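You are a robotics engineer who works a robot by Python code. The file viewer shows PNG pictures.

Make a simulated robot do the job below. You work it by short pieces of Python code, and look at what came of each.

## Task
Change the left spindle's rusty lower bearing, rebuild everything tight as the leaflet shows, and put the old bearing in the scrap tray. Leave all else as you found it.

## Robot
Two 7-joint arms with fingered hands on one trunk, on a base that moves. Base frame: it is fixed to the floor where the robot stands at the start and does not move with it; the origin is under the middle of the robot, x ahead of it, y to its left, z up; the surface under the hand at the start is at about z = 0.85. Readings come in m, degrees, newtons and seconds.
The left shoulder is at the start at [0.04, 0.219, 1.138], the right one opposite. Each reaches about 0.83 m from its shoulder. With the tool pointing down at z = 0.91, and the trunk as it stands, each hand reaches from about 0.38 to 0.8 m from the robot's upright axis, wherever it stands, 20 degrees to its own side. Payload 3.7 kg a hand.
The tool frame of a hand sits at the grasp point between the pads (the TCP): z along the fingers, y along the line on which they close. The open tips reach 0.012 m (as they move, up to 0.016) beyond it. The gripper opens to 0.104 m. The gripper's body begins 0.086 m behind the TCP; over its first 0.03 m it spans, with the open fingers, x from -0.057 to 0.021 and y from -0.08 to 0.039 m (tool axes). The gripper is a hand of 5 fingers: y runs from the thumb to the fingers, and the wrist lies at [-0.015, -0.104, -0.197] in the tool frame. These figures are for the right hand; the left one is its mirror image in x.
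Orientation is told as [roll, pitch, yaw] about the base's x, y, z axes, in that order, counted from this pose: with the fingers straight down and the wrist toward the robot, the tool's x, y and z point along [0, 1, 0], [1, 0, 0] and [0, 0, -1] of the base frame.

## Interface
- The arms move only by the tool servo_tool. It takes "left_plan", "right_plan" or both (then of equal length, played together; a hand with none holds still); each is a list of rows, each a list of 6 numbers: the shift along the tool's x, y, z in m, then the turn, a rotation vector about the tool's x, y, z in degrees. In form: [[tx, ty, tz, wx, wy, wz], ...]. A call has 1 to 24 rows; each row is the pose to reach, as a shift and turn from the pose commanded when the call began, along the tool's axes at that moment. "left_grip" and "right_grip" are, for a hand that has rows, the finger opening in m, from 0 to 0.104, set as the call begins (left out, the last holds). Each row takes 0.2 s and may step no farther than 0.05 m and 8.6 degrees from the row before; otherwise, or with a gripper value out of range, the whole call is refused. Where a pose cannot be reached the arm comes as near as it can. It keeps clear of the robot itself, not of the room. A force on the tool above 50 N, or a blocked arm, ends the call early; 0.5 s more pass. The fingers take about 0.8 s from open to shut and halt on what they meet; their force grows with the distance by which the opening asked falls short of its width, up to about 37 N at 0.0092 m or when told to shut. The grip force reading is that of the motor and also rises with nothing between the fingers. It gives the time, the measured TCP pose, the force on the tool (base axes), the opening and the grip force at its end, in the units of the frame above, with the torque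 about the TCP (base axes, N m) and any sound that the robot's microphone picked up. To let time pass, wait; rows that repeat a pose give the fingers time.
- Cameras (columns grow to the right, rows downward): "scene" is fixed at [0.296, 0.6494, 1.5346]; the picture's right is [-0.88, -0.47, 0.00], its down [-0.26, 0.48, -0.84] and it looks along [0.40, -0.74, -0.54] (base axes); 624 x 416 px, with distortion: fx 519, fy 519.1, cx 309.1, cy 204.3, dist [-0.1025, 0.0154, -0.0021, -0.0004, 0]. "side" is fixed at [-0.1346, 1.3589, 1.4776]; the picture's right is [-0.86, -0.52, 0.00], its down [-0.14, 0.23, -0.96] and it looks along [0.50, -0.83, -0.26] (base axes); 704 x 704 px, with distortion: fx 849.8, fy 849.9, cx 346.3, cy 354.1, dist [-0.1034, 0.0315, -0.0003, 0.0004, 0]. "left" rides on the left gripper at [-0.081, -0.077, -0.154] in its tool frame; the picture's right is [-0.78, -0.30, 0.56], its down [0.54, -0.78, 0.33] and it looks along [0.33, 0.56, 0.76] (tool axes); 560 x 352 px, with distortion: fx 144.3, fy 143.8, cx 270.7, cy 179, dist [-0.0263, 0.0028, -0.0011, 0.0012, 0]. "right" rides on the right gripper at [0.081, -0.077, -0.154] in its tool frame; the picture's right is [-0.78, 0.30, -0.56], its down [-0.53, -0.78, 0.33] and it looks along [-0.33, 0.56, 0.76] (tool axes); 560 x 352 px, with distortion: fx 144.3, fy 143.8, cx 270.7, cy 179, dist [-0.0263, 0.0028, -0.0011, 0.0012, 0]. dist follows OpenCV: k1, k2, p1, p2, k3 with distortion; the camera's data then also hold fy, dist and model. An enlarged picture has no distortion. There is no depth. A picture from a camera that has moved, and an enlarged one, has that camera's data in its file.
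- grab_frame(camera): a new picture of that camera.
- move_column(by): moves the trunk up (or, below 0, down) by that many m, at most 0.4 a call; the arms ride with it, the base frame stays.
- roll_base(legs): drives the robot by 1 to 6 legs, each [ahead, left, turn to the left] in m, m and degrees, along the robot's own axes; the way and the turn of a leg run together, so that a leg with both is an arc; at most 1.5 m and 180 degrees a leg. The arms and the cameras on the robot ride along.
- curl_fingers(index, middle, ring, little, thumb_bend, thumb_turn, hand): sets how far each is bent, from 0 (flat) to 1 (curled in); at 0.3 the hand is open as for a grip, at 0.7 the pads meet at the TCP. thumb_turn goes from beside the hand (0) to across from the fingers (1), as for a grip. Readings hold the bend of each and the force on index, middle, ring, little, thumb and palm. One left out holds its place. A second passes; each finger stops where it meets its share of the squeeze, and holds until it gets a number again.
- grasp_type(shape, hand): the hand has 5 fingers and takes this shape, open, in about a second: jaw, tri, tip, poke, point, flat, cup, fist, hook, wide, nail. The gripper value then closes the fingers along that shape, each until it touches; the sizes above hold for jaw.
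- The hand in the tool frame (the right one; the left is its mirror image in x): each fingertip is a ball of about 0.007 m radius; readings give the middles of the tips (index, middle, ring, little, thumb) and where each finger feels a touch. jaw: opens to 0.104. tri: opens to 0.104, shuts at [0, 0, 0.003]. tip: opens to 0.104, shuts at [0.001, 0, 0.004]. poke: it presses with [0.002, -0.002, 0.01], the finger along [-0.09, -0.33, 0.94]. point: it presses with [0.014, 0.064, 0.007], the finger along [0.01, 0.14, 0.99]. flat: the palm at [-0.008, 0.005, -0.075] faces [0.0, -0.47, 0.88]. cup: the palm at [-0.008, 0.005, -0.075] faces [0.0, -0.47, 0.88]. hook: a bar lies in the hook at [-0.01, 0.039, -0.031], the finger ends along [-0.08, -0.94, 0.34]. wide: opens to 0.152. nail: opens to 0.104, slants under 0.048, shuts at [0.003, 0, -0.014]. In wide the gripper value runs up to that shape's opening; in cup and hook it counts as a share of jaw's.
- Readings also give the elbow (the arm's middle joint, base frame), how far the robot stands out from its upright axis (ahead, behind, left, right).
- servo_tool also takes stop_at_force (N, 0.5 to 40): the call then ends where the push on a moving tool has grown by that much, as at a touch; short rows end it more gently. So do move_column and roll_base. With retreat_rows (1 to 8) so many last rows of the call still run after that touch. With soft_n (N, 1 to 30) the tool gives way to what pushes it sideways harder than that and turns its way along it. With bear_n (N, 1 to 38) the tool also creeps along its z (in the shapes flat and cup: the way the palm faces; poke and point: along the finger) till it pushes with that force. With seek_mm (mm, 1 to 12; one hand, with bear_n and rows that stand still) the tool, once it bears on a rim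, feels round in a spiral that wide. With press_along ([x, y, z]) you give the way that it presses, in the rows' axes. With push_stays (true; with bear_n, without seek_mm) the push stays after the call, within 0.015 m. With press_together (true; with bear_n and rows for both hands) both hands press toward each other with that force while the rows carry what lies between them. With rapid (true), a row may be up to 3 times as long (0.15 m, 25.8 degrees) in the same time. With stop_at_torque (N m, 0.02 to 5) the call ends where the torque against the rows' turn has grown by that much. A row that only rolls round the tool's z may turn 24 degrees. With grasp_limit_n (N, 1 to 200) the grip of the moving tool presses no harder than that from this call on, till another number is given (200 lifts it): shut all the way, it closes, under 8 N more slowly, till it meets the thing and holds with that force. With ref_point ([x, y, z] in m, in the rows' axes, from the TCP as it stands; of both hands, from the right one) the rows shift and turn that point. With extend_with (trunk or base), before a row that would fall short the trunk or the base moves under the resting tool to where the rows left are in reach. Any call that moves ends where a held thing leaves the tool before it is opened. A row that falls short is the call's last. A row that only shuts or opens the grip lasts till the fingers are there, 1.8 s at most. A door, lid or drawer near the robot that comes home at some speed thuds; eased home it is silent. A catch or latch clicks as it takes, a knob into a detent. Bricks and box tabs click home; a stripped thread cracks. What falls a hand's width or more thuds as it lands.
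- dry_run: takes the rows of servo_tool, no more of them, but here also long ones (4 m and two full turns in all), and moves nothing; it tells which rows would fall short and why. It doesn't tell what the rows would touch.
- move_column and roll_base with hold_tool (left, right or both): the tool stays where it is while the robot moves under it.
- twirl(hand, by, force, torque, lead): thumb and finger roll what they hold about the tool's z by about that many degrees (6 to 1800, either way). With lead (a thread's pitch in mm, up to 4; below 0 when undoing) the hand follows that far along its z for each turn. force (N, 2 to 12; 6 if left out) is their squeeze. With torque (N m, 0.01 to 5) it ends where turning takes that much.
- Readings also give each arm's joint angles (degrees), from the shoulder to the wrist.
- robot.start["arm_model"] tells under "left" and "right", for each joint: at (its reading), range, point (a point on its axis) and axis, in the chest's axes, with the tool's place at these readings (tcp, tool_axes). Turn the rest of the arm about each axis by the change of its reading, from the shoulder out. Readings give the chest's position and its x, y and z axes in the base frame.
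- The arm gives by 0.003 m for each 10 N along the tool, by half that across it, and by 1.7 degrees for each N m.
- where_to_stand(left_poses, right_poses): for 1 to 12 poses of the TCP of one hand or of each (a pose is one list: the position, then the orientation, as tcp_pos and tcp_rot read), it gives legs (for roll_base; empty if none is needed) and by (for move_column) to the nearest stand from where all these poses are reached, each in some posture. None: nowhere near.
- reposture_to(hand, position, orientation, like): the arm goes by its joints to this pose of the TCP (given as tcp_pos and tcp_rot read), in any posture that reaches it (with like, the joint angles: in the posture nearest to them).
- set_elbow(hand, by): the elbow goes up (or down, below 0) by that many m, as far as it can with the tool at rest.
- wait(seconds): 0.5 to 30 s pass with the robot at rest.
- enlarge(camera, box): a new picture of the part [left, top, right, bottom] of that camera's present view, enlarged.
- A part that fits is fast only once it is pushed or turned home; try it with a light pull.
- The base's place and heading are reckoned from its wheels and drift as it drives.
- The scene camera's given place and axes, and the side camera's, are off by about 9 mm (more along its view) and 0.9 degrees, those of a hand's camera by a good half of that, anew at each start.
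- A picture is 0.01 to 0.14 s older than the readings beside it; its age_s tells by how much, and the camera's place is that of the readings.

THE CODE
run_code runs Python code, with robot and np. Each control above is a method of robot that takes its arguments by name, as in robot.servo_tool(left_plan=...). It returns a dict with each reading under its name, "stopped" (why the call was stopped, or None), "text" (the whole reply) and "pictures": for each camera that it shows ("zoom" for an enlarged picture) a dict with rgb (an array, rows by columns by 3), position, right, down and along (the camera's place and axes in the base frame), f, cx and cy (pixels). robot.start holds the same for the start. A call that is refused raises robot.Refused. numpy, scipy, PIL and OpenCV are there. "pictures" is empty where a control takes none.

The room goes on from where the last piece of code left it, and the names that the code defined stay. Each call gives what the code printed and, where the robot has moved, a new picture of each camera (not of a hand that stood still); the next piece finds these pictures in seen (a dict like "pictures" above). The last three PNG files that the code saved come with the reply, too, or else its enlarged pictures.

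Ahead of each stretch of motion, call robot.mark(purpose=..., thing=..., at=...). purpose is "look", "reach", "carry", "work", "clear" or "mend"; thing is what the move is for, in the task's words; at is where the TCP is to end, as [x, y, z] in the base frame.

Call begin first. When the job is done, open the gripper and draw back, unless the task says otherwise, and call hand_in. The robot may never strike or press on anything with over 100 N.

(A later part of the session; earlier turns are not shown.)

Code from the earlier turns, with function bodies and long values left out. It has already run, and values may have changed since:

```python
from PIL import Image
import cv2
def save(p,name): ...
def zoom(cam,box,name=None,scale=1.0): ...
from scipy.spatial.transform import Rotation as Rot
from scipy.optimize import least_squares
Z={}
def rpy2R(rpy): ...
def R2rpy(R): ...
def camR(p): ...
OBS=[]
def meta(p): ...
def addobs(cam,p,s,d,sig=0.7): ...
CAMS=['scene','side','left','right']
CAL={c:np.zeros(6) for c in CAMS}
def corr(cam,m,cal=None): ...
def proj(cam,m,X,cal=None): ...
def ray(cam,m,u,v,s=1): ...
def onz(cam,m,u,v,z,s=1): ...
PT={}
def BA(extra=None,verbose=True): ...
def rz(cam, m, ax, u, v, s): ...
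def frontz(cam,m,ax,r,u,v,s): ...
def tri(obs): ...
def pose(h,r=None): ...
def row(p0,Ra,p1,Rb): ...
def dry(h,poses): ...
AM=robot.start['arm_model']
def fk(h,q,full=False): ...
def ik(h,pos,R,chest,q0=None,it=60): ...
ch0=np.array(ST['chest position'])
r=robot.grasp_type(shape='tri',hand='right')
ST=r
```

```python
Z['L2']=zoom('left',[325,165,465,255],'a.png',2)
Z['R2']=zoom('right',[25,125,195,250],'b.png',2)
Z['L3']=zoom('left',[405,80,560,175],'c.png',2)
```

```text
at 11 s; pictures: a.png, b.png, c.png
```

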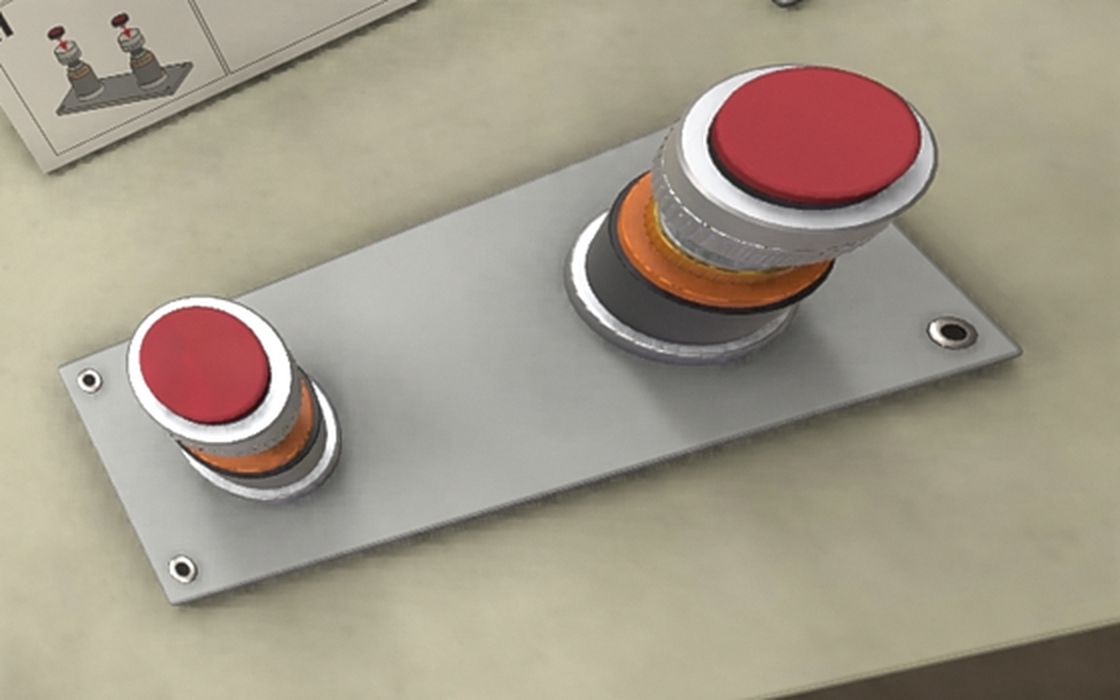

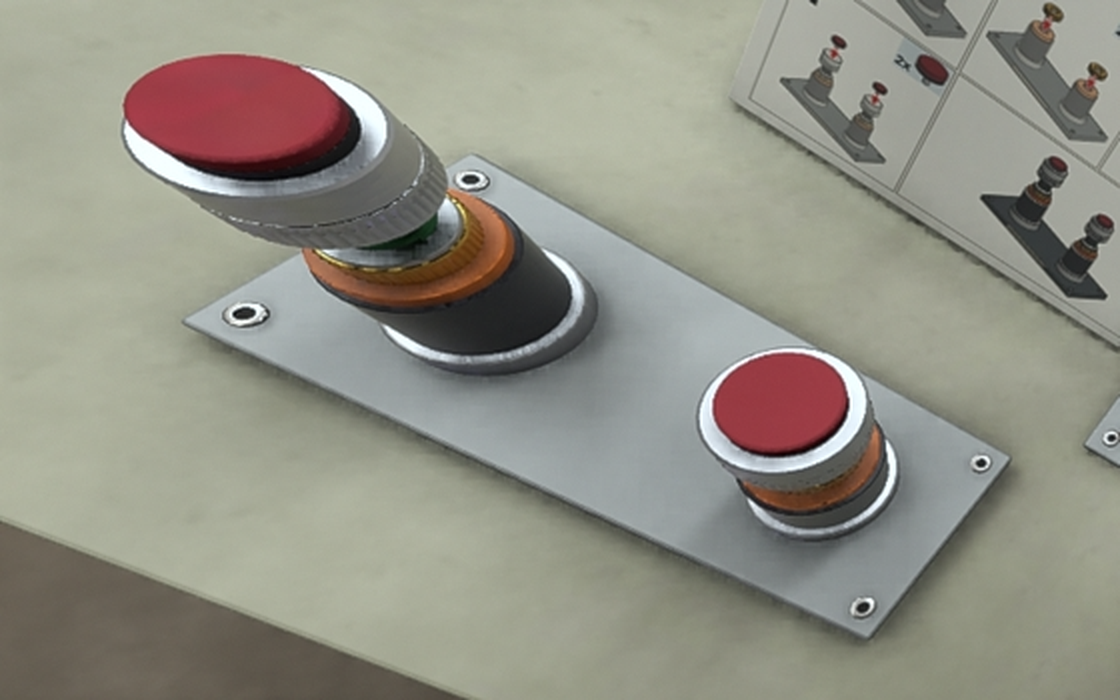

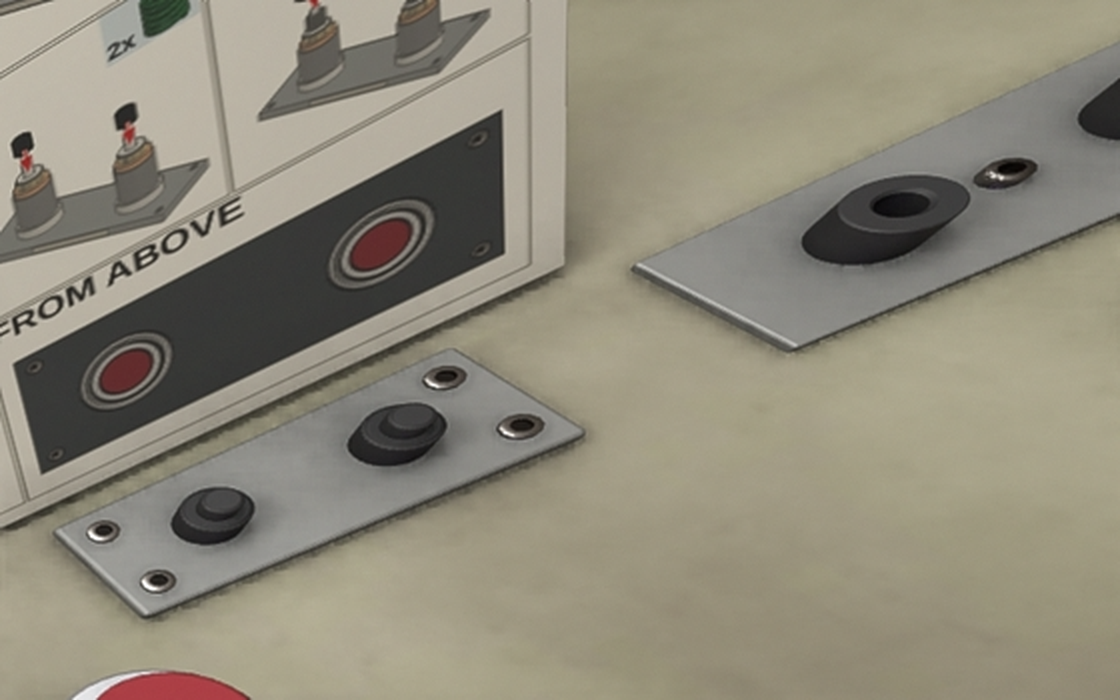

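```python
Z['Lt']=zoom('left',[220,165,330,275],'a.png',2.5)
Z['Rt']=zoom('right',[220,165,330,275],'b.png',2.5)
Z['R3']=zoom('right',[195,185,290,245],'c.png',2)
print(Z['Lt']['f'],Z['Rt']['f'])
def tipsW(h,r=None):
    r=r or ST; p_,R=pose(h,r); return p_+np.array(r[h+'_fingertips'])@R.T
for h,k in(('left','Lt'),('right','Rt')):
    print(h,(proj(h,meta(Z[k]),tipsW(h))+.5)*2.5, (proj(h,meta(Z[k]),tipsW(h),np.zeros(6))+.5)*2.5)
print((proj('side',meta(Z['sideL']),tipsW('left'))+.5)*1.5)
print((proj('side',meta(Z['sideR']),tipsW('right'))+.5)*1.5)
print((proj('scene',meta(Z['sceneL']),tipsW('left'))+.5)*2)
```

```text
449.9 449.9
left [[574.2156  91.0989]
 [424.4659 331.8372]
 [299.5059 391.1076]
 [212.2374 432.8284]
 [762.4526 695.1526]] [[582.6326  66.9301]
 [423.4438 320.4479]
 [288.0161 385.428 ]
 [193.4902 431.2432]
 [792.7837 712.3124]]
right [[ 758.3779   36.7109]
 [ 812.6814   77.2625]
 [1083.1453  374.9207]
 [1152.3783  423.0377]
 [ 589.7956  686.8483]] [[ 729.8567   35.1892]
 [ 784.0259   76.3827]
 [1039.3564  369.4463]
 [1107.2729  417.7384]
 [ 547.4482  677.2341]]
[[257.8421 919.2558]
 [512.994  694.1814]
 [480.2616 654.3309]
 [452.3    631.8693]
 [804.695  974.4518]]
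[[169.7503 878.7469]
 [194.6236 876.7326]
 [496.9633 638.6137]
 [526.5616 619.9225]
 [649.8105 917.7214]]
[[310.3616 756.1284]
 [591.3929 577.4095]
 [552.0079 561.5422]
 [517.8576 557.1222]
 [936.55   904.8865]]
at 14 s; pictures: a.png, b.png, c.png
```

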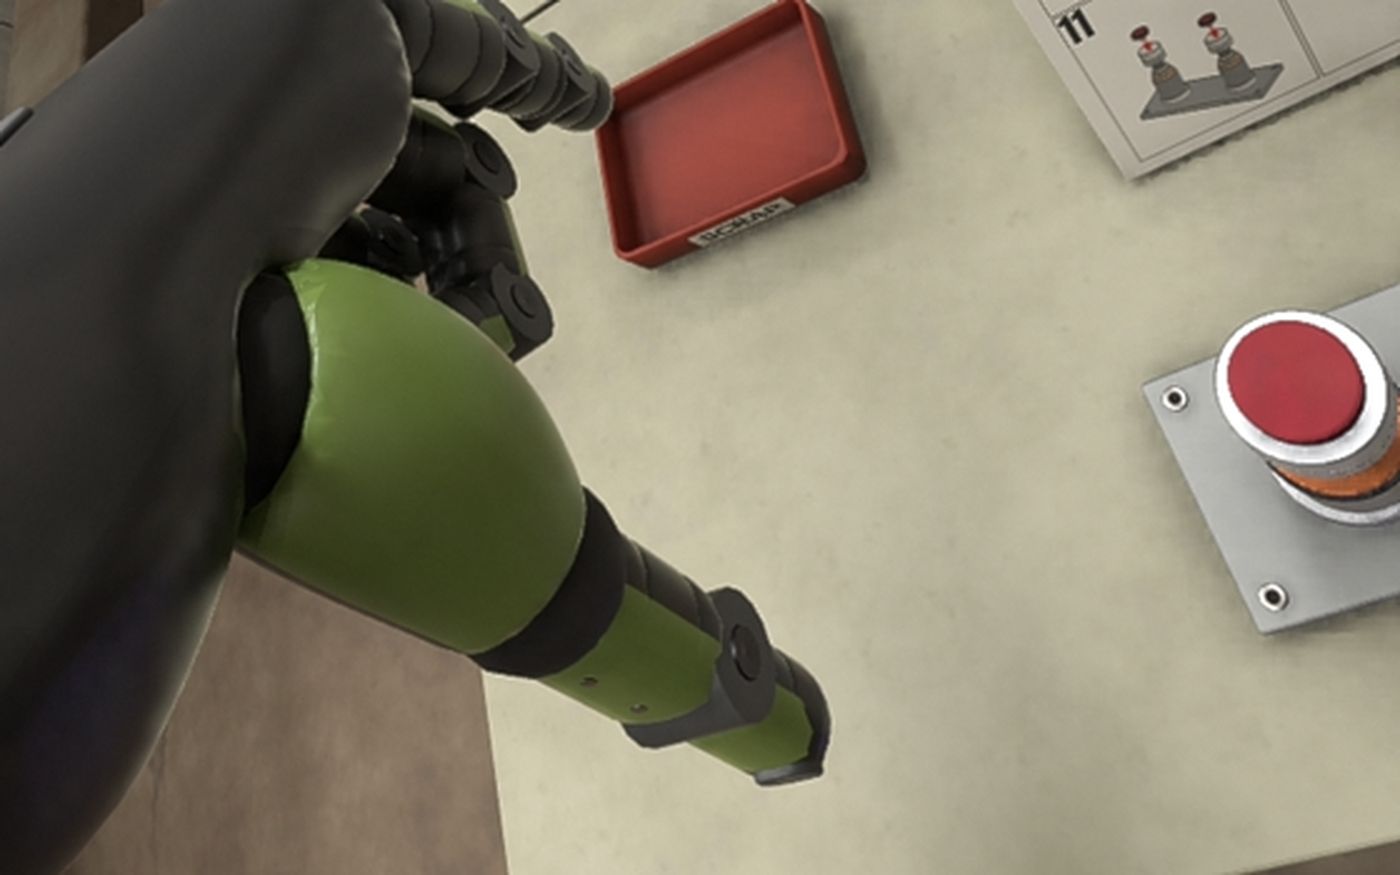

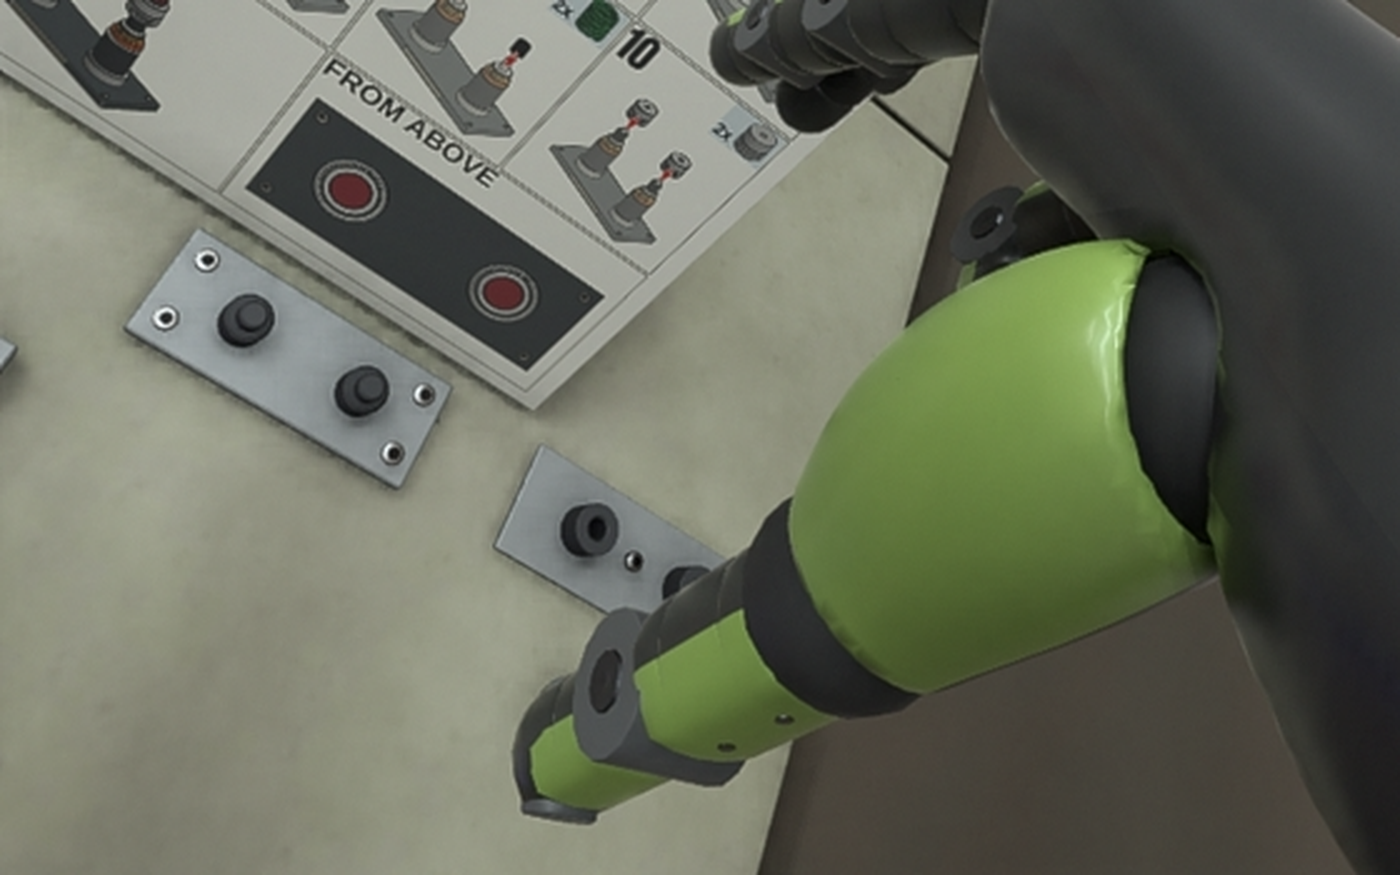

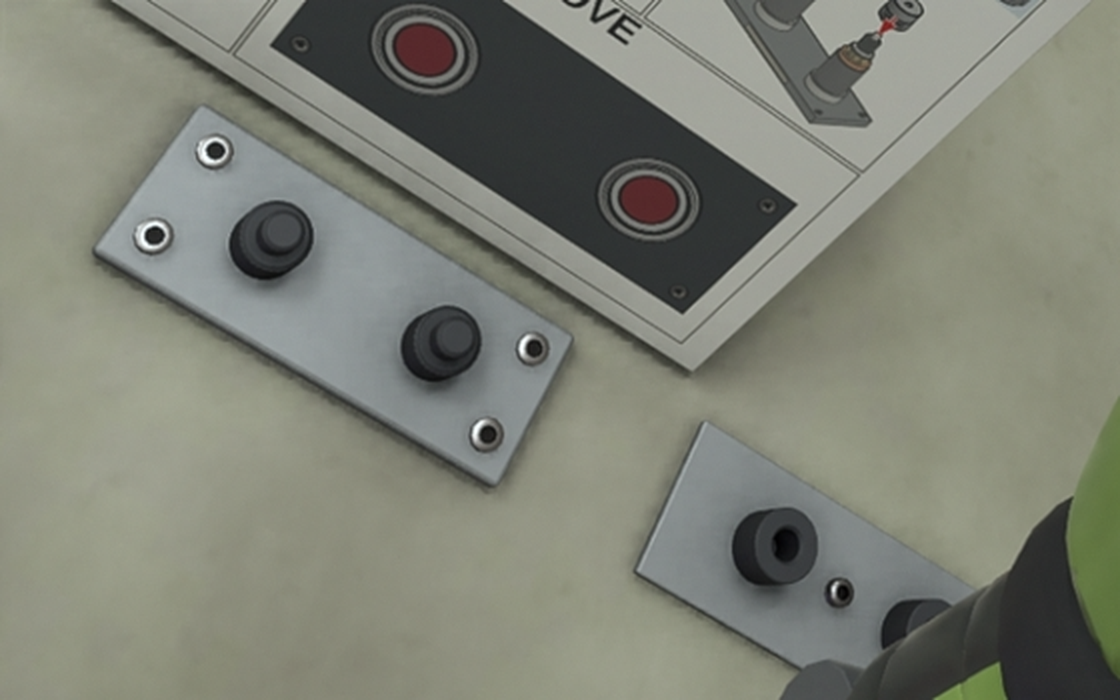

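```python
r=robot.grab_frame(camera='right'); print(r.keys()); print(r['text'])
r=robot.wait(seconds=0.5); print(r['text']); ST=r
```

```text
dict_keys(['stopped', 'text', 'taken', 'pictures'])
taken
time_s: 16.6
left_tcp_pos: [0.626, 0.0903, 1.2096]
left_tcp_rot: [0.1, 0.1, 0.2]
left_wrist_force: [1.0, 0.2, 0.3]
left_mean force: [-0.53, -0.43, -0.35]
left_torque: [-0.01, 0.01, -0.03]
left_opening: 0.0975
left_grasp_force: 0.0
left_shape: tip
left_bend: [0.31, 0.93, 0.95, 0.96, 0.3, 0.97]
left_finger forces: [0.0, 0.0, 0.0, 0.1, 0.0, 0.0]
left_fingertips: [[-0.001, 0.0579, 0.0021], [0.0089, -0.0038, -0.0465], [0.0255, -0.0068, -0.056], [0.0377, -0.0083, -0.0616], [-0.0006, -0.0599, 0.0013]]
left_joint angles: [108.2, 23.6, -62.4, 88.5, 71.3, -108.4, 57.6]
left_elbow: [0.4356, 0.3312, 1.2395]
right_tcp_pos: [0.6297, -0.287, 1.1857]
right_tcp_rot: [0.0, 0.0, 0.2]
right_wrist_force: [0.4, 0.0, -0.5]
right_mean force: [0.22, 0.03, 0.04]
right_torque: [-0.02, -0.04, 0.04]
right_opening: 0.1022
right_grasp_force: 0.0
right_shape: tri
right_bend: [0.31, 0.3, 0.95, 0.96, 0.3, 0.97]
right_finger forces: [0.0, 0.1, 0.0, 0.0, 0.0, 0.1]
right_fingertips: [[0.0073, 0.0572, 0.0025], [-0.0079, 0.0584, 0.0042], [-0.0252, -0.0067, -0.055], [-0.0358, -0.0085, -0.0613], [0.0004, -0.0598, 0.0021]]
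right_joint angles: [95.8, 48.5, -48.4, 94.0, -109.8, 107.5, -145.0]
right_elbow: [0.3756, -0.4455, 1.175]
trunk travel left (down, up): [-0.375, 0.096]
robot x, y, heading: [0.1192, 0.0022, 0.4]
stands out: [0.586, 0.359, 0.405, 0.526]
chest position: [0.1202, -0.0006, 1.137]
chest axes: [[1.0, 0.002, -0.0024], [-0.002, 1.0, 0.0009], [0.0024, -0.0009, 1.0]]
at 17 s; pictures: scene, side
```

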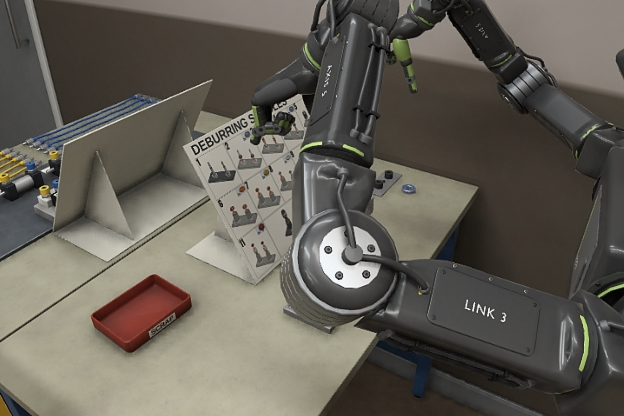

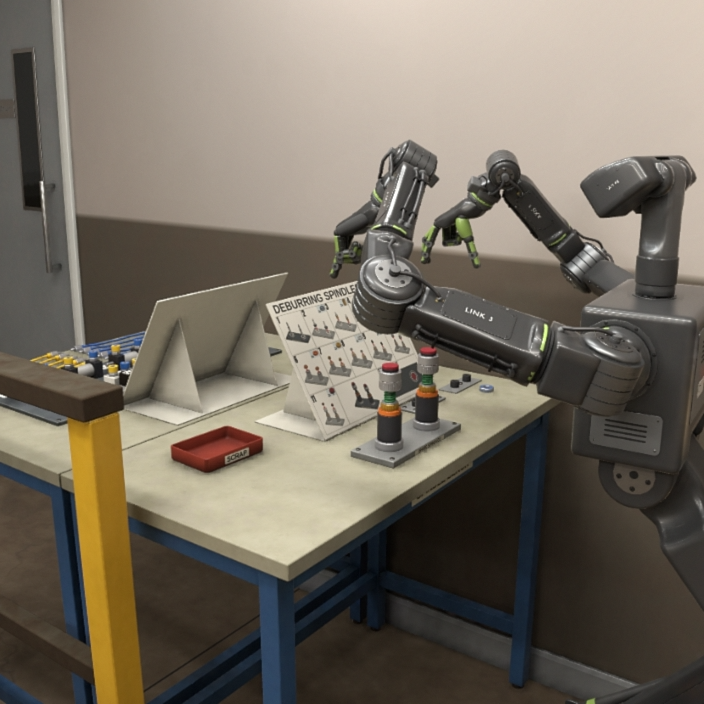

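```python
for o in OBS:
    o[1]['old']=True; o[1]['stop']=(o[0],0) if o[0] in('left','right') else None
ODO=np.zeros(3); STOPS={}; KN=[]
def meta(p,cam=None):
    m=dict(pos=np.array(p['position']),R=camR(p),f=p['f'],cx=p['cx'],cy=p['cy'])
    fixed=any(np.allclose(m['pos'],robot.start['pictures'][c]['position'],atol=1e-3) for c in('scene','side'))
    m['old']=fixed; m['stop']=None if fixed else tuple(np.round(m['pos'],4))
    return m
def rv(v):
    t=np.sqrt(v@v); K=np.array([[0,-v[2],v[1]],[v[2],0,-v[0]],[-v[1],v[0],0]])
    return np.eye(3)+K if t<1e-9 else np.eye(3)+np.sin(t)/t*K+(1-np.cos(t))/t**2*K@K
def corr(cam,m,cal=None,odo=None,stops=None):
    c=CAL[cam] if cal is None else cal; o=ODO if odo is None else odo; stops=STOPS if stops is None else stops
    pos=m['pos']+m['R']@c[:3]; R=m['R']@rv(c[3:])
    if m.get('stop') in stops:
        e=stops[m['stop']]; pos=pos+e[:3]; R=rv(e[3:])@R
    if m.get('old'):
        Q=rv(np.array([0,0,o[2]])); pos=Q@pos+[o[0],o[1],0]; R=Q@R
    return pos,R
def proj(cam,m,X,cal=None,odo=None,stops=None):
    pos,R=corr(cam,m,cal,odo,stops); q=(np.atleast_2d(X)-pos)@R
    return np.stack([m['f']*q[:,0]/q[:,2]+m['cx'],m['f']*q[:,1]/q[:,2]+m['cy']],1)
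def addknown(cam,p,s,X,uv,sig=.001):
    m=meta(p); d=(np.array(X)-m['pos'])@m['R'][:,2]
    KN.append((cam,m,np.array(X),(np.array(uv)+.5)/s-.5,sig*m['f']/d))
PRI={}
def BA(verbose=True,show=None):
    global ODO
    names=sorted({o[2] for o in OBS}); sts=sorted({o[1]['stop'] for o in OBS if o[1]['stop'] is not None},key=str)
    groups={}
    for o in OBS: groups.setdefault(id(o[1]),[]).append(o)
    G=[(g[0][0],g[0][1],[names.index(o[2]) for o in g],np.array([[o[3],o[4]] for o in g]),np.array([o[5] for o in g])[:,None]) for g in groups.values()]
    x0=np.concatenate([CAL[c] for c in CAMS]+[ODO]+[PT.get(n,np.array([.6,0,.9])) for n in names]+[STOPS.get(s_,np.zeros(6)) for s_ in sts])
    n0=27+3*len(names)
    def unpack(x):
        return {c:x[6*i:6*i+6] for i,c in enumerate(CAMS)},x[24:27],x[27:n0].reshape(-1,3),{s_:x[n0+6*i:n0+6*i+6] for i,s_ in enumerate(sts)}
    def res(x):
        cal,odo,PP,st=unpack(x); P=dict(zip(names,PP)); r=[]
        for cam,m,idx,uv,sg in G: r.append(((proj(cam,m,PP[idx],cal[cam],odo,st)-uv)/sg).ravel())
        for cam,m,X,uv,sg in KN: r.append((proj(cam,m,X,cal[cam],odo,{})[0]-uv)/sg)
        for c in CAMS:
            k=1 if c in('scene','side') else .7
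            r+=[cal[c][:3]/(k*np.array([.006,.006,.012])),cal[c][3:]/(k*np.radians(.7))]
        r.append(odo/[.004,.004,np.radians(.4)])
        for s_ in sts: r.append(st[s_]/np.array([.0004]*3+[np.radians(.08)]*3))
        for g in (['FL','NL','NR','FR'],['pFL','pNL','pFR','pNR'],['s1','s2'],['p1','p2'],['capL','capR']):
            r.append([(P[a][2]-P[g[0]][2])/.0002 for a in g[1:]])
        c=(P['FL']+P['NL']+P['NR']+P['FR'])/4; r.append(((P['capL']+P['capR'])/2-c)[:2]/.0003)
        for n,(X,sg) in PRI.items(): r.append((P[n]-X)/sg)
        return np.concatenate(r)
    s=least_squares(res,x0,loss='soft_l1',f_scale=2,x_scale=.001)
    cal,odo,PP,st=unpack(s.x); CAL.update(cal); PT.update(dict(zip(names,PP))); ODO=odo; STOPS.update(st)
    sd=np.sqrt(np.diag(np.linalg.inv(s.jac.T@s.jac))); csd,osd,psd,_=unpack(sd)
    if verbose:
        no=2*len(OBS); print('rms',np.sqrt(np.mean(s.fun[:no]**2)),'max',np.abs(s.fun[:no]).max(),'known',np.round(s.fun[no:no+2*len(KN)],1))
        for c in CAMS: print(c,np.round(cal[c][:3]*1000,1),np.round(np.degrees(cal[c][3:]),2),'sd',np.round(csd[c][:3]*1000,1))
        print('odo',odo,osd)
        for i,n in enumerate(names):
            if show is None or n in show: print(n,PP[i],np.round(psd[i]*1000,1))
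    return s
addobs('left',Z['L2'],2,dict(FL=(89,380),NL=(183,569),NR=(955,331),capL=(203,363),capR=(816,131)))
addobs('right',Z['R2'],2,dict(FL=(470,179),NL=(244,313),FR=(981,463),NR=(863,607),capL=(233,106),capR=(780,401)))
addobs('left',Z['L3'],2,dict(pFL=(103,530),pNL=(158,579),pFR=(447,376),pNR=(523,425),p1=(222,500),p2=(411,418),s1=(902,203),ss=(1012,168)))
addobs('right',Z['R3'],2,dict(pFL=(215,150),pNL=(155,235),pFR=(534,347),pNR=(488,434),p1=(282,229),p2=(455,338),s1=(786,544),ss=(842,592)))
TL=tipsW('left'); TR=tipsW('right')
addknown('left',Z['Lt'],2.5,TL[4],(779,716),.0012); addknown('left',Z['Lt'],2.5,TL[0],(578,97),.0012)
addknown('right',Z['Rt'],2.5,TR[4],(565,750),.0012); addknown('right',Z['Rt'],2.5,TR[0],(745,51),.0012); addknown('right',Z['Rt'],2.5,TR[1],(811,99),.0012)
addknown('side',Z['sideL'],1.5,TL[0],(279,906)); addknown('side',Z['sideR'],1.5,TR[0],(188,872)); addknown('side',Z['sideR'],1.5,TR[4],(677,907))
addknown('scene',Z['sceneL'],2,TL[0],(330,742)); addknown('scene',Z['sceneL'],2,TL[3],(551,540)); addknown('side',Z['sideL'],1.5,TL[3],(481,624))
s=BA()
```

```text
rms 0.4325791607598554 max 1.546706487930091 known [-0.6  0.3  0.4  0.4  0.4 -0.5  1.1  0.7 -0.6 -0.5  0.4  0.2  0.5 -0.7 -0.3  0.3  0.9  0.2 -0.9  0.7 -1.1 -0.5]
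scene [-2.4  3.4 -7.1] [ 0.04  0.06 -0.14] sd [1.8 1.5 3.1]
side [-3.2  3.4 -8.3] [-0.14 -0.86 -0.38] sd [3.4 2.7 5.8]
left [  0.6  -5.7 -10.4] [ 0.19  0.14 -0.39] sd [0.8 0.8 0.9]
right [-1.6 -5.6  5.6] [-0.3  -0.64  0.54] sd [0.8 0.8 0.9]
odo [-0.0013 -0.0017  0.0014] [0.0008 0.001  0.0015]
FL [0.6529 0.0535 0.864 ] [0.9 0.9 1.4]
FR [ 0.6359 -0.1854  0.864 ] [0.9 0.9 1.4]
NL [0.5747 0.0592 0.864 ] [0.9 0.9 1.4]
NR [ 0.5576 -0.1801  0.864 ] [0.8 1.  1.4]
capL [0.6105 0.0069 1.0285] [0.7 0.8 0.9]
capR [ 0.6003 -0.1333  1.0285] [0.6 0.8 0.9]
nb [ 0.6061 -0.4665  0.8587] [1.1 1.9 1.7]
p1 [ 0.6917 -0.2632  0.8721] [1.  1.1 1.5]
p2 [ 0.6871 -0.3192  0.872 ] [1.  1.2 1.5]
pFL [ 0.7075 -0.2379  0.8559] [1.  1.  1.5]
pFR [ 0.6996 -0.3465  0.8559] [1.1 1.3 1.5]
pNL [ 0.6795 -0.236   0.8559] [0.9 1.  1.5]
pNR [ 0.6714 -0.3446  0.8559] [1.  1.3 1.5]
s1 [ 0.6785 -0.4409  0.8687] [1.2 1.7 1.7]
s2 [ 0.6741 -0.5011  0.8687] [1.3 1.9 1.7]
ss [ 0.6764 -0.4722  0.8557] [1.2 1.9 1.7]
at 17 s; pictures: none, as the robot has not moved
```

```python
from scipy.spatial.transform import Slerp
def mkpath(p0,Ra,wps,v=0.04,w=7.0,blend=0.03,n=None):
    # wps: list of (pos, R); returns dense sampler rows (pos,R) with rounded corners and eased ends
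    P=[np.array(p0,float)]+[np.array(a,float) for a,_ in wps]; Rs=[Ra]+[b for _,b in wps]
    pts=[];par=[]
    def seg(i,t): return P[i]+(P[i+1]-P[i])*t
    L=[max(np.linalg.norm(P[i+1]-P[i]),1e-6) for i in range(len(P)-1)]
    bl=[0]+[min(blend,.45*L[i-1],.45*L[i]) for i in range(1,len(P)-1)]+[0]
    for i in range(len(L)):
        t0=bl[i]/L[i]; t1=1-bl[i+1]/L[i]
        for t in np.linspace(t0,t1,40): pts.append(seg(i,t)); par.append(i+t)
        if i<len(L)-1:
            a=seg(i,t1); c=seg(i+1,bl[i+1]/L[i+1]); b=P[i+1]
            for t in np.linspace(0,1,20)[1:-1]:
                pts.append((1-t)**2*a+2*t*(1-t)*b+t*t*c); par.append((1-t)**2*(i+t1)+2*t*(1-t)*(i+1)+t*t*(i+1+bl[i+1]/L[i+1]))
    pts=np.array(pts); par=np.clip(np.array(par),0,len(L))
    sl=Slerp(np.arange(len(P)),Rot.from_matrix(np.array(Rs))); rr=sl(par)
    ds=np.maximum(np.linalg.norm(np.diff(pts,axis=0),axis=1)/v,np.degrees((rr[:-1].inv()*rr[1:]).magnitude())/w)+1e-9
    S=np.concatenate([[0],np.cumsum(ds)])
    if n is None: n=max(2,int(np.ceil(S[-1]+1.6)))
    wt=np.minimum(1,np.minimum((np.arange(n)+1)/2.0,(n-np.arange(n))/3.0)); 
    if n<=3: wt=np.ones(n); wt[-1]=.7
    u=np.cumsum(wt)/wt.sum()*S[-1]
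    return [(np.array([np.interp(x,S,pts[:,k]) for k in range(3)]),sl(np.clip(np.interp(x,S,par),0,len(L))).as_matrix()) for x in u]
def W(x,y,z,rpy=(0,0,0)): return (np.array([x,y,z],float),rpy2R(rpy))
def brief(r,hs=('left','right')):
    print('t',r['time_s'],'stopped:',r['stopped'])
    for h in hs:
        print(' ',h,r[h+'_tcp_pos'],r[h+'_tcp_rot'],'F',r.get(h+'_mean force',r[h+'_wrist_force']),'T',r[h+'_torque'],'open',r[h+'_opening'],'gf',r[h+'_grasp_force'],'ff',r[h+'_finger forces'])
    for l in r['text'].split('\n'):
        k=l.split(':')[0]
        if k not in r and not l.startswith('at '): print('  >',l)
    for k in r:
        if 'sound' in k or 'heard' in k: print('  SOUND',k,r[k])
def plan(h,wps,**kw):
    p0,Ra=pose(h); return [row(p0,Ra,a,b) for a,b in mkpath(p0,Ra,wps,**kw)]
def go(left=None,right=None,lg=None,rg=None,v=0.04,w=7.0,blend=0.03,hold=0,check=True,quiet=False,**kw):
    global ST
    d={h:x for h,x in(('left',left),('right',right)) if x}
    n=max(len(plan(h,x,v=v,w=w,blend=blend)) for h,x in d.items())
    a={}
    for h,x in d.items():
        pl=plan(h,x,v=v,w=w,blend=blend,n=n); a[h+'_plan']=pl+[pl[-1]]*hold
    assert n+hold<=24,n
    if check:
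        t=robot.dry_run(**a)['text']
        if 'fall short' in t: print(t); raise RuntimeError('short')
    if lg is not None: a['left_grip']=lg
    if rg is not None: a['right_grip']=rg
    ST=robot.servo_tool(**a,**kw)
    if not quiet: brief(ST,list(d))
    return ST
AX=PT['capL'][:2].copy()
robot.mark(purpose='reach',thing='red bit of the left spindle',at=[AX[0],AX[1],1.07])
r=go(left=[W(.62,.28,1.10,(0,0,0))],right=[W(.615,-.06,1.13,(0,0,12)),W(AX[0],AX[1],1.07,(0,0,15))],rg=0.052)
print(r['right_fingertips'],r['right_joint angles'],r['left_joint angles'])
```

```text
t 19.8 stopped: None
  left [0.6193, 0.2797, 1.1005] [0.0, 0.0, 0.2] F [-0.2, -0.1, -0.1] T [0.01, -0.02, -0.01] open 0.0975 gf 0.1 ff [0.0, 0.1, 0.0, 0.0, 0.0, 0.0]
  right [0.6079, 0.0103, 1.0706] [-0.2, -0.1, 14.8] F [-0.2, 0.2, 0.3] T [-0.01, 0.02, -0.02] open 0.0514 gf 0.0 ff [0.0, 0.0, 0.0, 0.0, 0.0, 0.0]
[[0.0093, 0.0325, 0.0044], [-0.0086, 0.0335, 0.0037], [-0.0252, -0.0067, -0.055], [-0.0358, -0.0088, -0.0617], [0.0, -0.0341, 0.0031]] [93.4, 18.8, -69.3, 101.5, -117.0, 95.1, -118.1] [97.2, 59.4, -68.0, 106.7, 74.7, -90.3, 44.4]
at 20 s; pictures: scene, right, left, side
```

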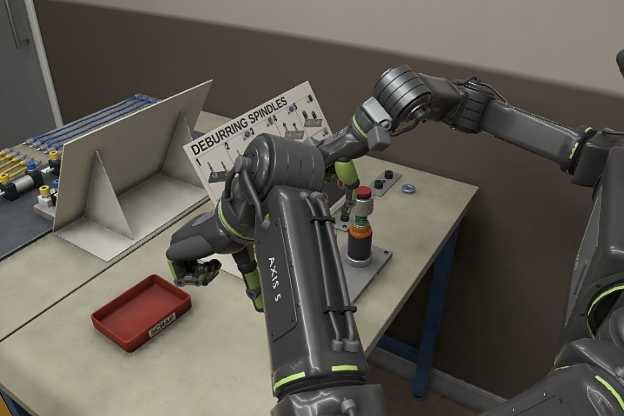

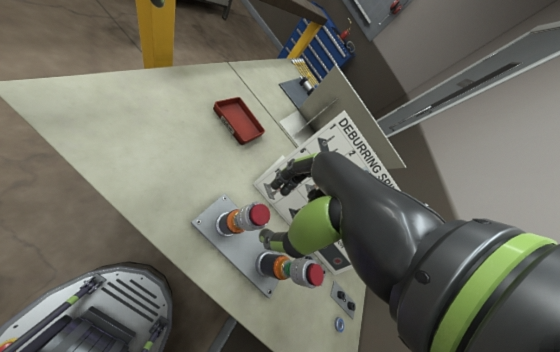

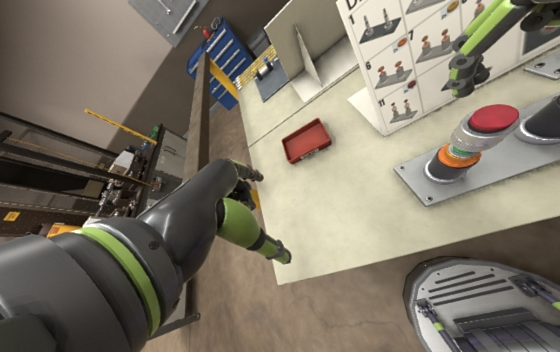

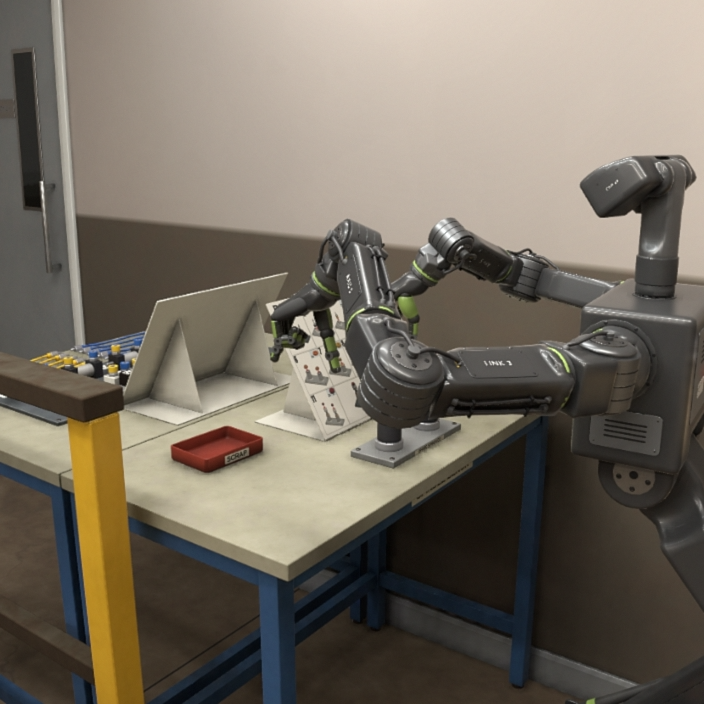

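```python
MOUNT={}
for h in('left','right'):
    p_,R=pose(h,robot.start); c=robot.start['pictures'][h]
    MOUNT[h]=(R.T@(c['position']-p_),R.T@camR(c)); print(h,MOUNT[h][0])
def tcp_from(h,p):
    R=camR(p)@MOUNT[h][1].T; return p['position']-R@MOUNT[h][0],R
def zoomat(cam,X,half=0.03,name=None,scale=2,minw=None):
    g=robot.grab_frame(camera=cam)['pictures'][cam]; m=meta(g); pos,R=corr(cam,m)
    X=np.atleast_2d(X); c=np.concatenate([X+half*np.array(d) for d in[(1,0,0),(-1,0,0),(0,1,0),(0,-1,0),(0,0,1),(0,0,-1)]])
    q=(c-pos)@R; K=np.array([[g['f'],0,g['cx']],[0,g['fy'],g['cy']],[0,0,1.]])
    uv=cv2.projectPoints(q,np.zeros(3),np.zeros(3),K,np.array(g['dist'],float))[0][:,0]
    H,Wd=g['rgb'].shape[:2]; lo=np.clip(uv.min(0),0,[Wd-20,H-20]); hi=np.clip(uv.max(0),lo+20,[Wd,H])
    return zoom(cam,[int(lo[0]),int(lo[1]),int(hi[0]),int(hi[1])],name,scale)
Z['R4']=zoomat('right',[PT[n] for n in('FL','NL','NR','capL','capR')],.02,'a.png')
Z['L4']=zoomat('left',[PT[n] for n in('FL','NL','capL')],.025,'b.png')
for h,k in(('right','R4'),('left','L4')):
    p_,R=tcp_from(h,Z[k]); print(p_,R2rpy(R))
    print({n:np.round((proj(h,meta(Z[k]),PT[n])[0]+.5)*2) for n in('FL','NL','NR','FR','capL','capR')})
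```

```text
left [-0.081  -0.0766 -0.156 ]
right [ 0.0804 -0.0764 -0.1547]
[0.6079 0.0104 1.0708] [-0.3667 -0.1579 14.9383]
{'FL': array([354.,  38.]), 'NL': array([187., 186.]), 'NR': array([635., 633.]), 'FR': array([732., 440.]), 'capL': array([580., 139.]), 'capR': array([932., 526.])}
[0.6175 0.2798 1.0993] [0.0273 0.1118 0.2726]
{'FL': array([205., 438.]), 'NL': array([378., 625.]), 'NR': array([1694.,  171.]), 'FR': array([1218.,   -6.]), 'capL': array([802., 109.]), 'capR': array([2412., -628.])}
at 22 s; pictures: a.png, b.png
```

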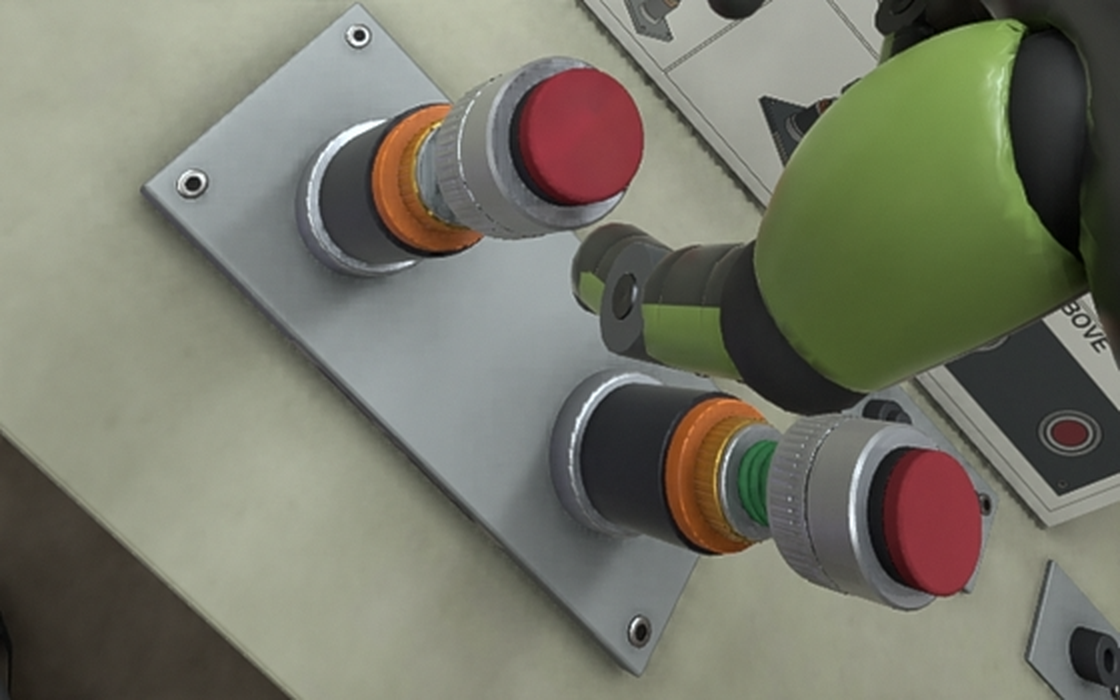

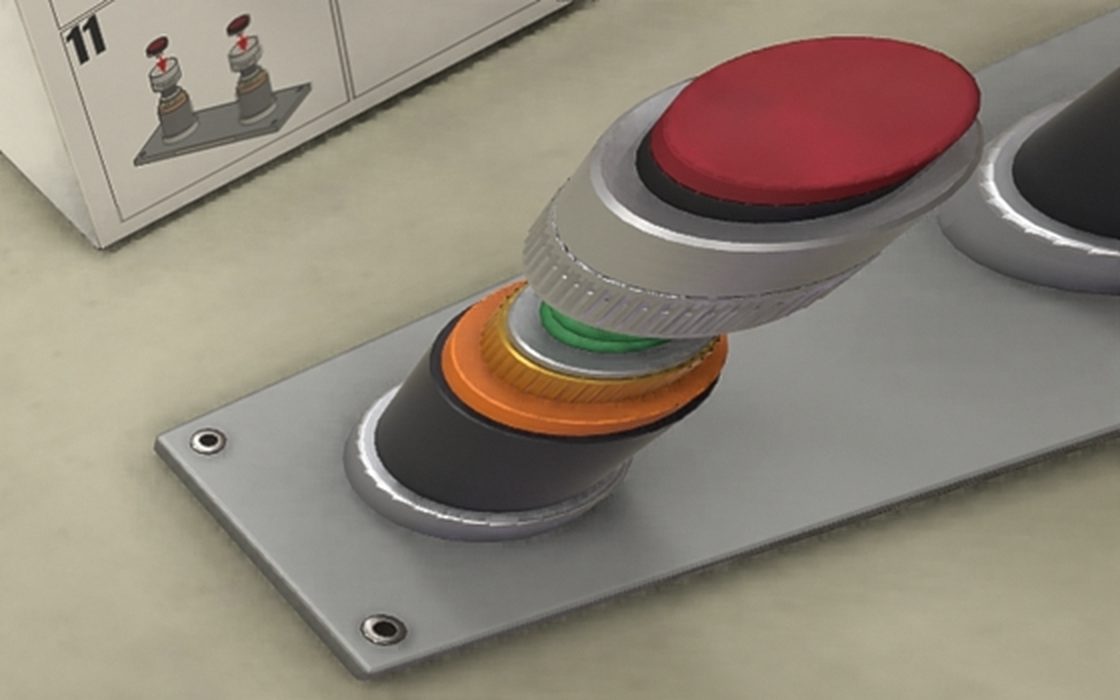

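```python
addobs('right',Z['R4'],2,dict(FL=(358,35),NL=(192,183),NR=(640,631),capL=(586,135),capR=(937,521)))
addobs('left',Z['L4'],2,dict(FL=(207,439),NL=(385,629)))
s=BA(show=['capL','capR','s1','p1','nb','FL'])
AX=PT['capL'][:2].copy()
def circ(c,r,n=(0,0,1),k=72):
    n=np.array(n,float); n/=np.linalg.norm(n); a=np.cross(n,[1,0,0] if abs(n[0])<.9 else [0,1,0]); a/=np.linalg.norm(a); b=np.cross(n,a); t=np.linspace(0,2*np.pi,k,endpoint=False)
    return np.array(c)+r*(np.outer(np.cos(t),a)+np.outer(np.sin(t),b))
def overlay(cam,p,name,circles=(),pts=(),s=2):
    im=np.array(Image.fromarray(np.asarray(p['rgb']).astype(np.uint8)).resize((int(p['rgb'].shape[1]*s),int(p['rgb'].shape[0]*s)),Image.LANCZOS)); m=meta(p)
    for c in circles:
        for u,v in (proj(cam,m,circ(*c))+.5)*s-.5:
            if abs(u)<5000 and abs(v)<5000: cv2.circle(im,(int(round(u)),int(round(v))),1,(0,255,255),-1)
    for X in pts:
        u,v=(proj(cam,m,X)[0]+.5)*s-.5
        if abs(u)<5000 and abs(v)<5000: cv2.drawMarker(im,(int(round(u)),int(round(v))),(255,0,255),cv2.MARKER_CROSS,14,1)
    Image.fromarray(im).save(name)
zc=PT['capL'][2]
C=[([*AX,zc-.0005],.016),([*AX,zc-.011],.016),([*AX,zc-.012],.0212),([*AX,zc-.089],.022),([*AX,zc-.1505],.028)]
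overlay('right',Z['R4'],'a.png',C); overlay('left',Z['L4'],'b.png',C)
```

```text
rms 0.4427772340673351 max 1.3534912428899915 known [-0.4  0.7  0.5  0.6  1.  -0.7  1.6  0.6 -0.1 -0.6  0.3  0.3  0.6 -0.5 -0.   0.4  0.8  0.4 -0.9  0.7 -1.1 -0.5]
scene [-2.7  3.3 -5.1] [ 0.06  0.09 -0.11] sd [1.8 1.4 2.4]
side [-4.1  3.4 -4.1] [-0.12 -0.82 -0.36] sd [3.1 2.6 4.4]
left [ 0.4 -5.7 -9.9] [ 0.25  0.12 -0.38] sd [0.7 0.8 0.8]
right [-2.2 -5.2  5.3] [-0.27 -0.65  0.62] sd [0.7 0.6 0.8]
odo [-0.001  -0.0016  0.0014] [0.0007 0.001  0.0015]
FL [0.653  0.0536 0.8651] [0.8 0.7 1.1]
capL [0.6106 0.0071 1.0292] [0.6 0.7 0.7]
capR [ 0.6004 -0.1328  1.0292] [0.6 0.8 0.7]
nb [ 0.6059 -0.465   0.86  ] [1.1 1.6 1.4]
p1 [ 0.6914 -0.2624  0.8732] [0.9 1.  1.3]
s1 [ 0.6781 -0.4395  0.87  ] [1.1 1.4 1.3]
at 22 s; pictures: a.png, b.png
```

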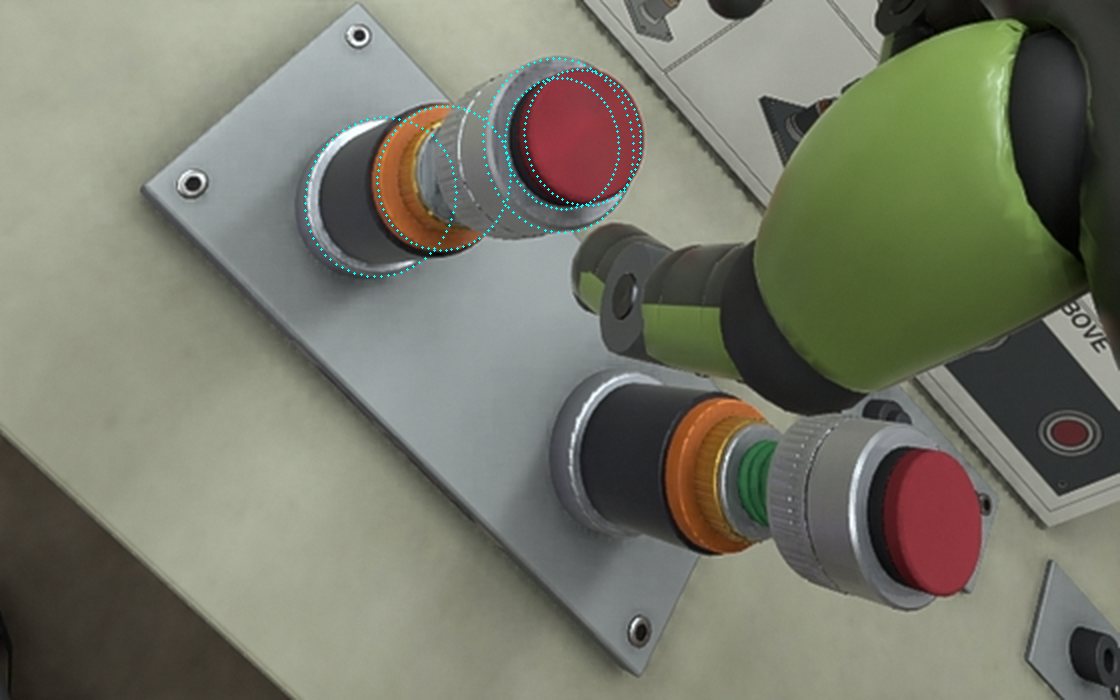

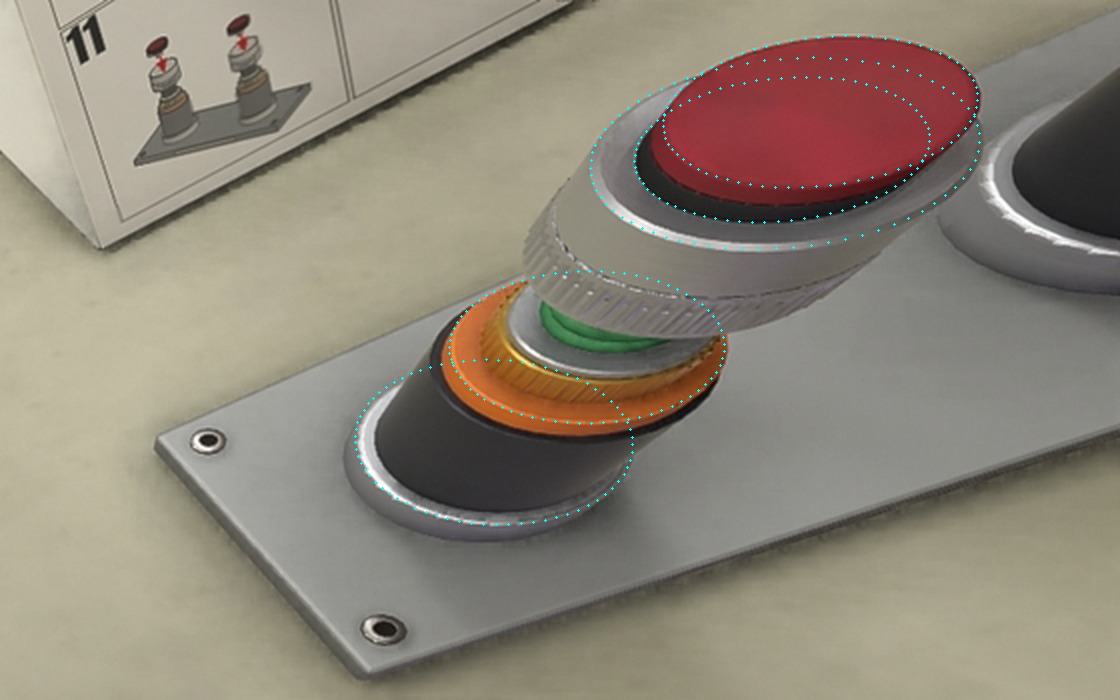

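```python
LOG={'left':[],'right':[]}
def logpair(r):
    for h in('left','right'):
        if h in r.get('pictures',{}):
            p_,R=pose(h,r); c=r['pictures'][h]
            LOG[h].append((R.T@(c['position']-p_),R.T@camR(c)))
logpair(robot.start); logpair(ST)
robot.mark(purpose='reach',thing='red bit of the left spindle',at=[AX[0],AX[1],1.0295])
r=go(right=[W(AX[0],AX[1],1.0295,(0,0,15))],v=.02); logpair(r)
print(r['right_fingertips'])
for h in LOG: print(h,[np.round(a*1000,1) for a,b in LOG[h]],[np.round(Rot.from_matrix(LOG[h][0][1].T@b).as_rotvec(degrees=True),2) for a,b in LOG[h]])
Z['r']=zoomat('right',[*AX,1.025],.04,'a.png'); Z['l']=zoomat('left',[*AX,1.025],.04,'b.png')
print(tcp_from('right',Z['r'])[0])
```

```text
t 23.6 stopped: None
  right [0.6101, 0.0066, 1.0293] [0.3, 0.1, 14.8] F [-0.3, 0.5, 0.2] T [-0.02, -0.01, -0.04] open 0.0514 gf 0.2 ff [0.0, 0.0, 0.1, 0.0, 0.0, 0.1]
[[0.0093, 0.0325, 0.0044], [-0.0086, 0.0335, 0.0037], [-0.0252, -0.0067, -0.055], [-0.0358, -0.0088, -0.0617], [0.0, -0.0341, 0.0031]]
left [array([ -81. ,  -76.6, -156. ])] [array([0., 0., 0.])]
right [array([  80.4,  -76.4, -154.7])] [array([0., 0., 0.])]
[0.6097 0.0069 1.0285]
at 24 s; pictures: scene, right, side, a.png, b.png
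```

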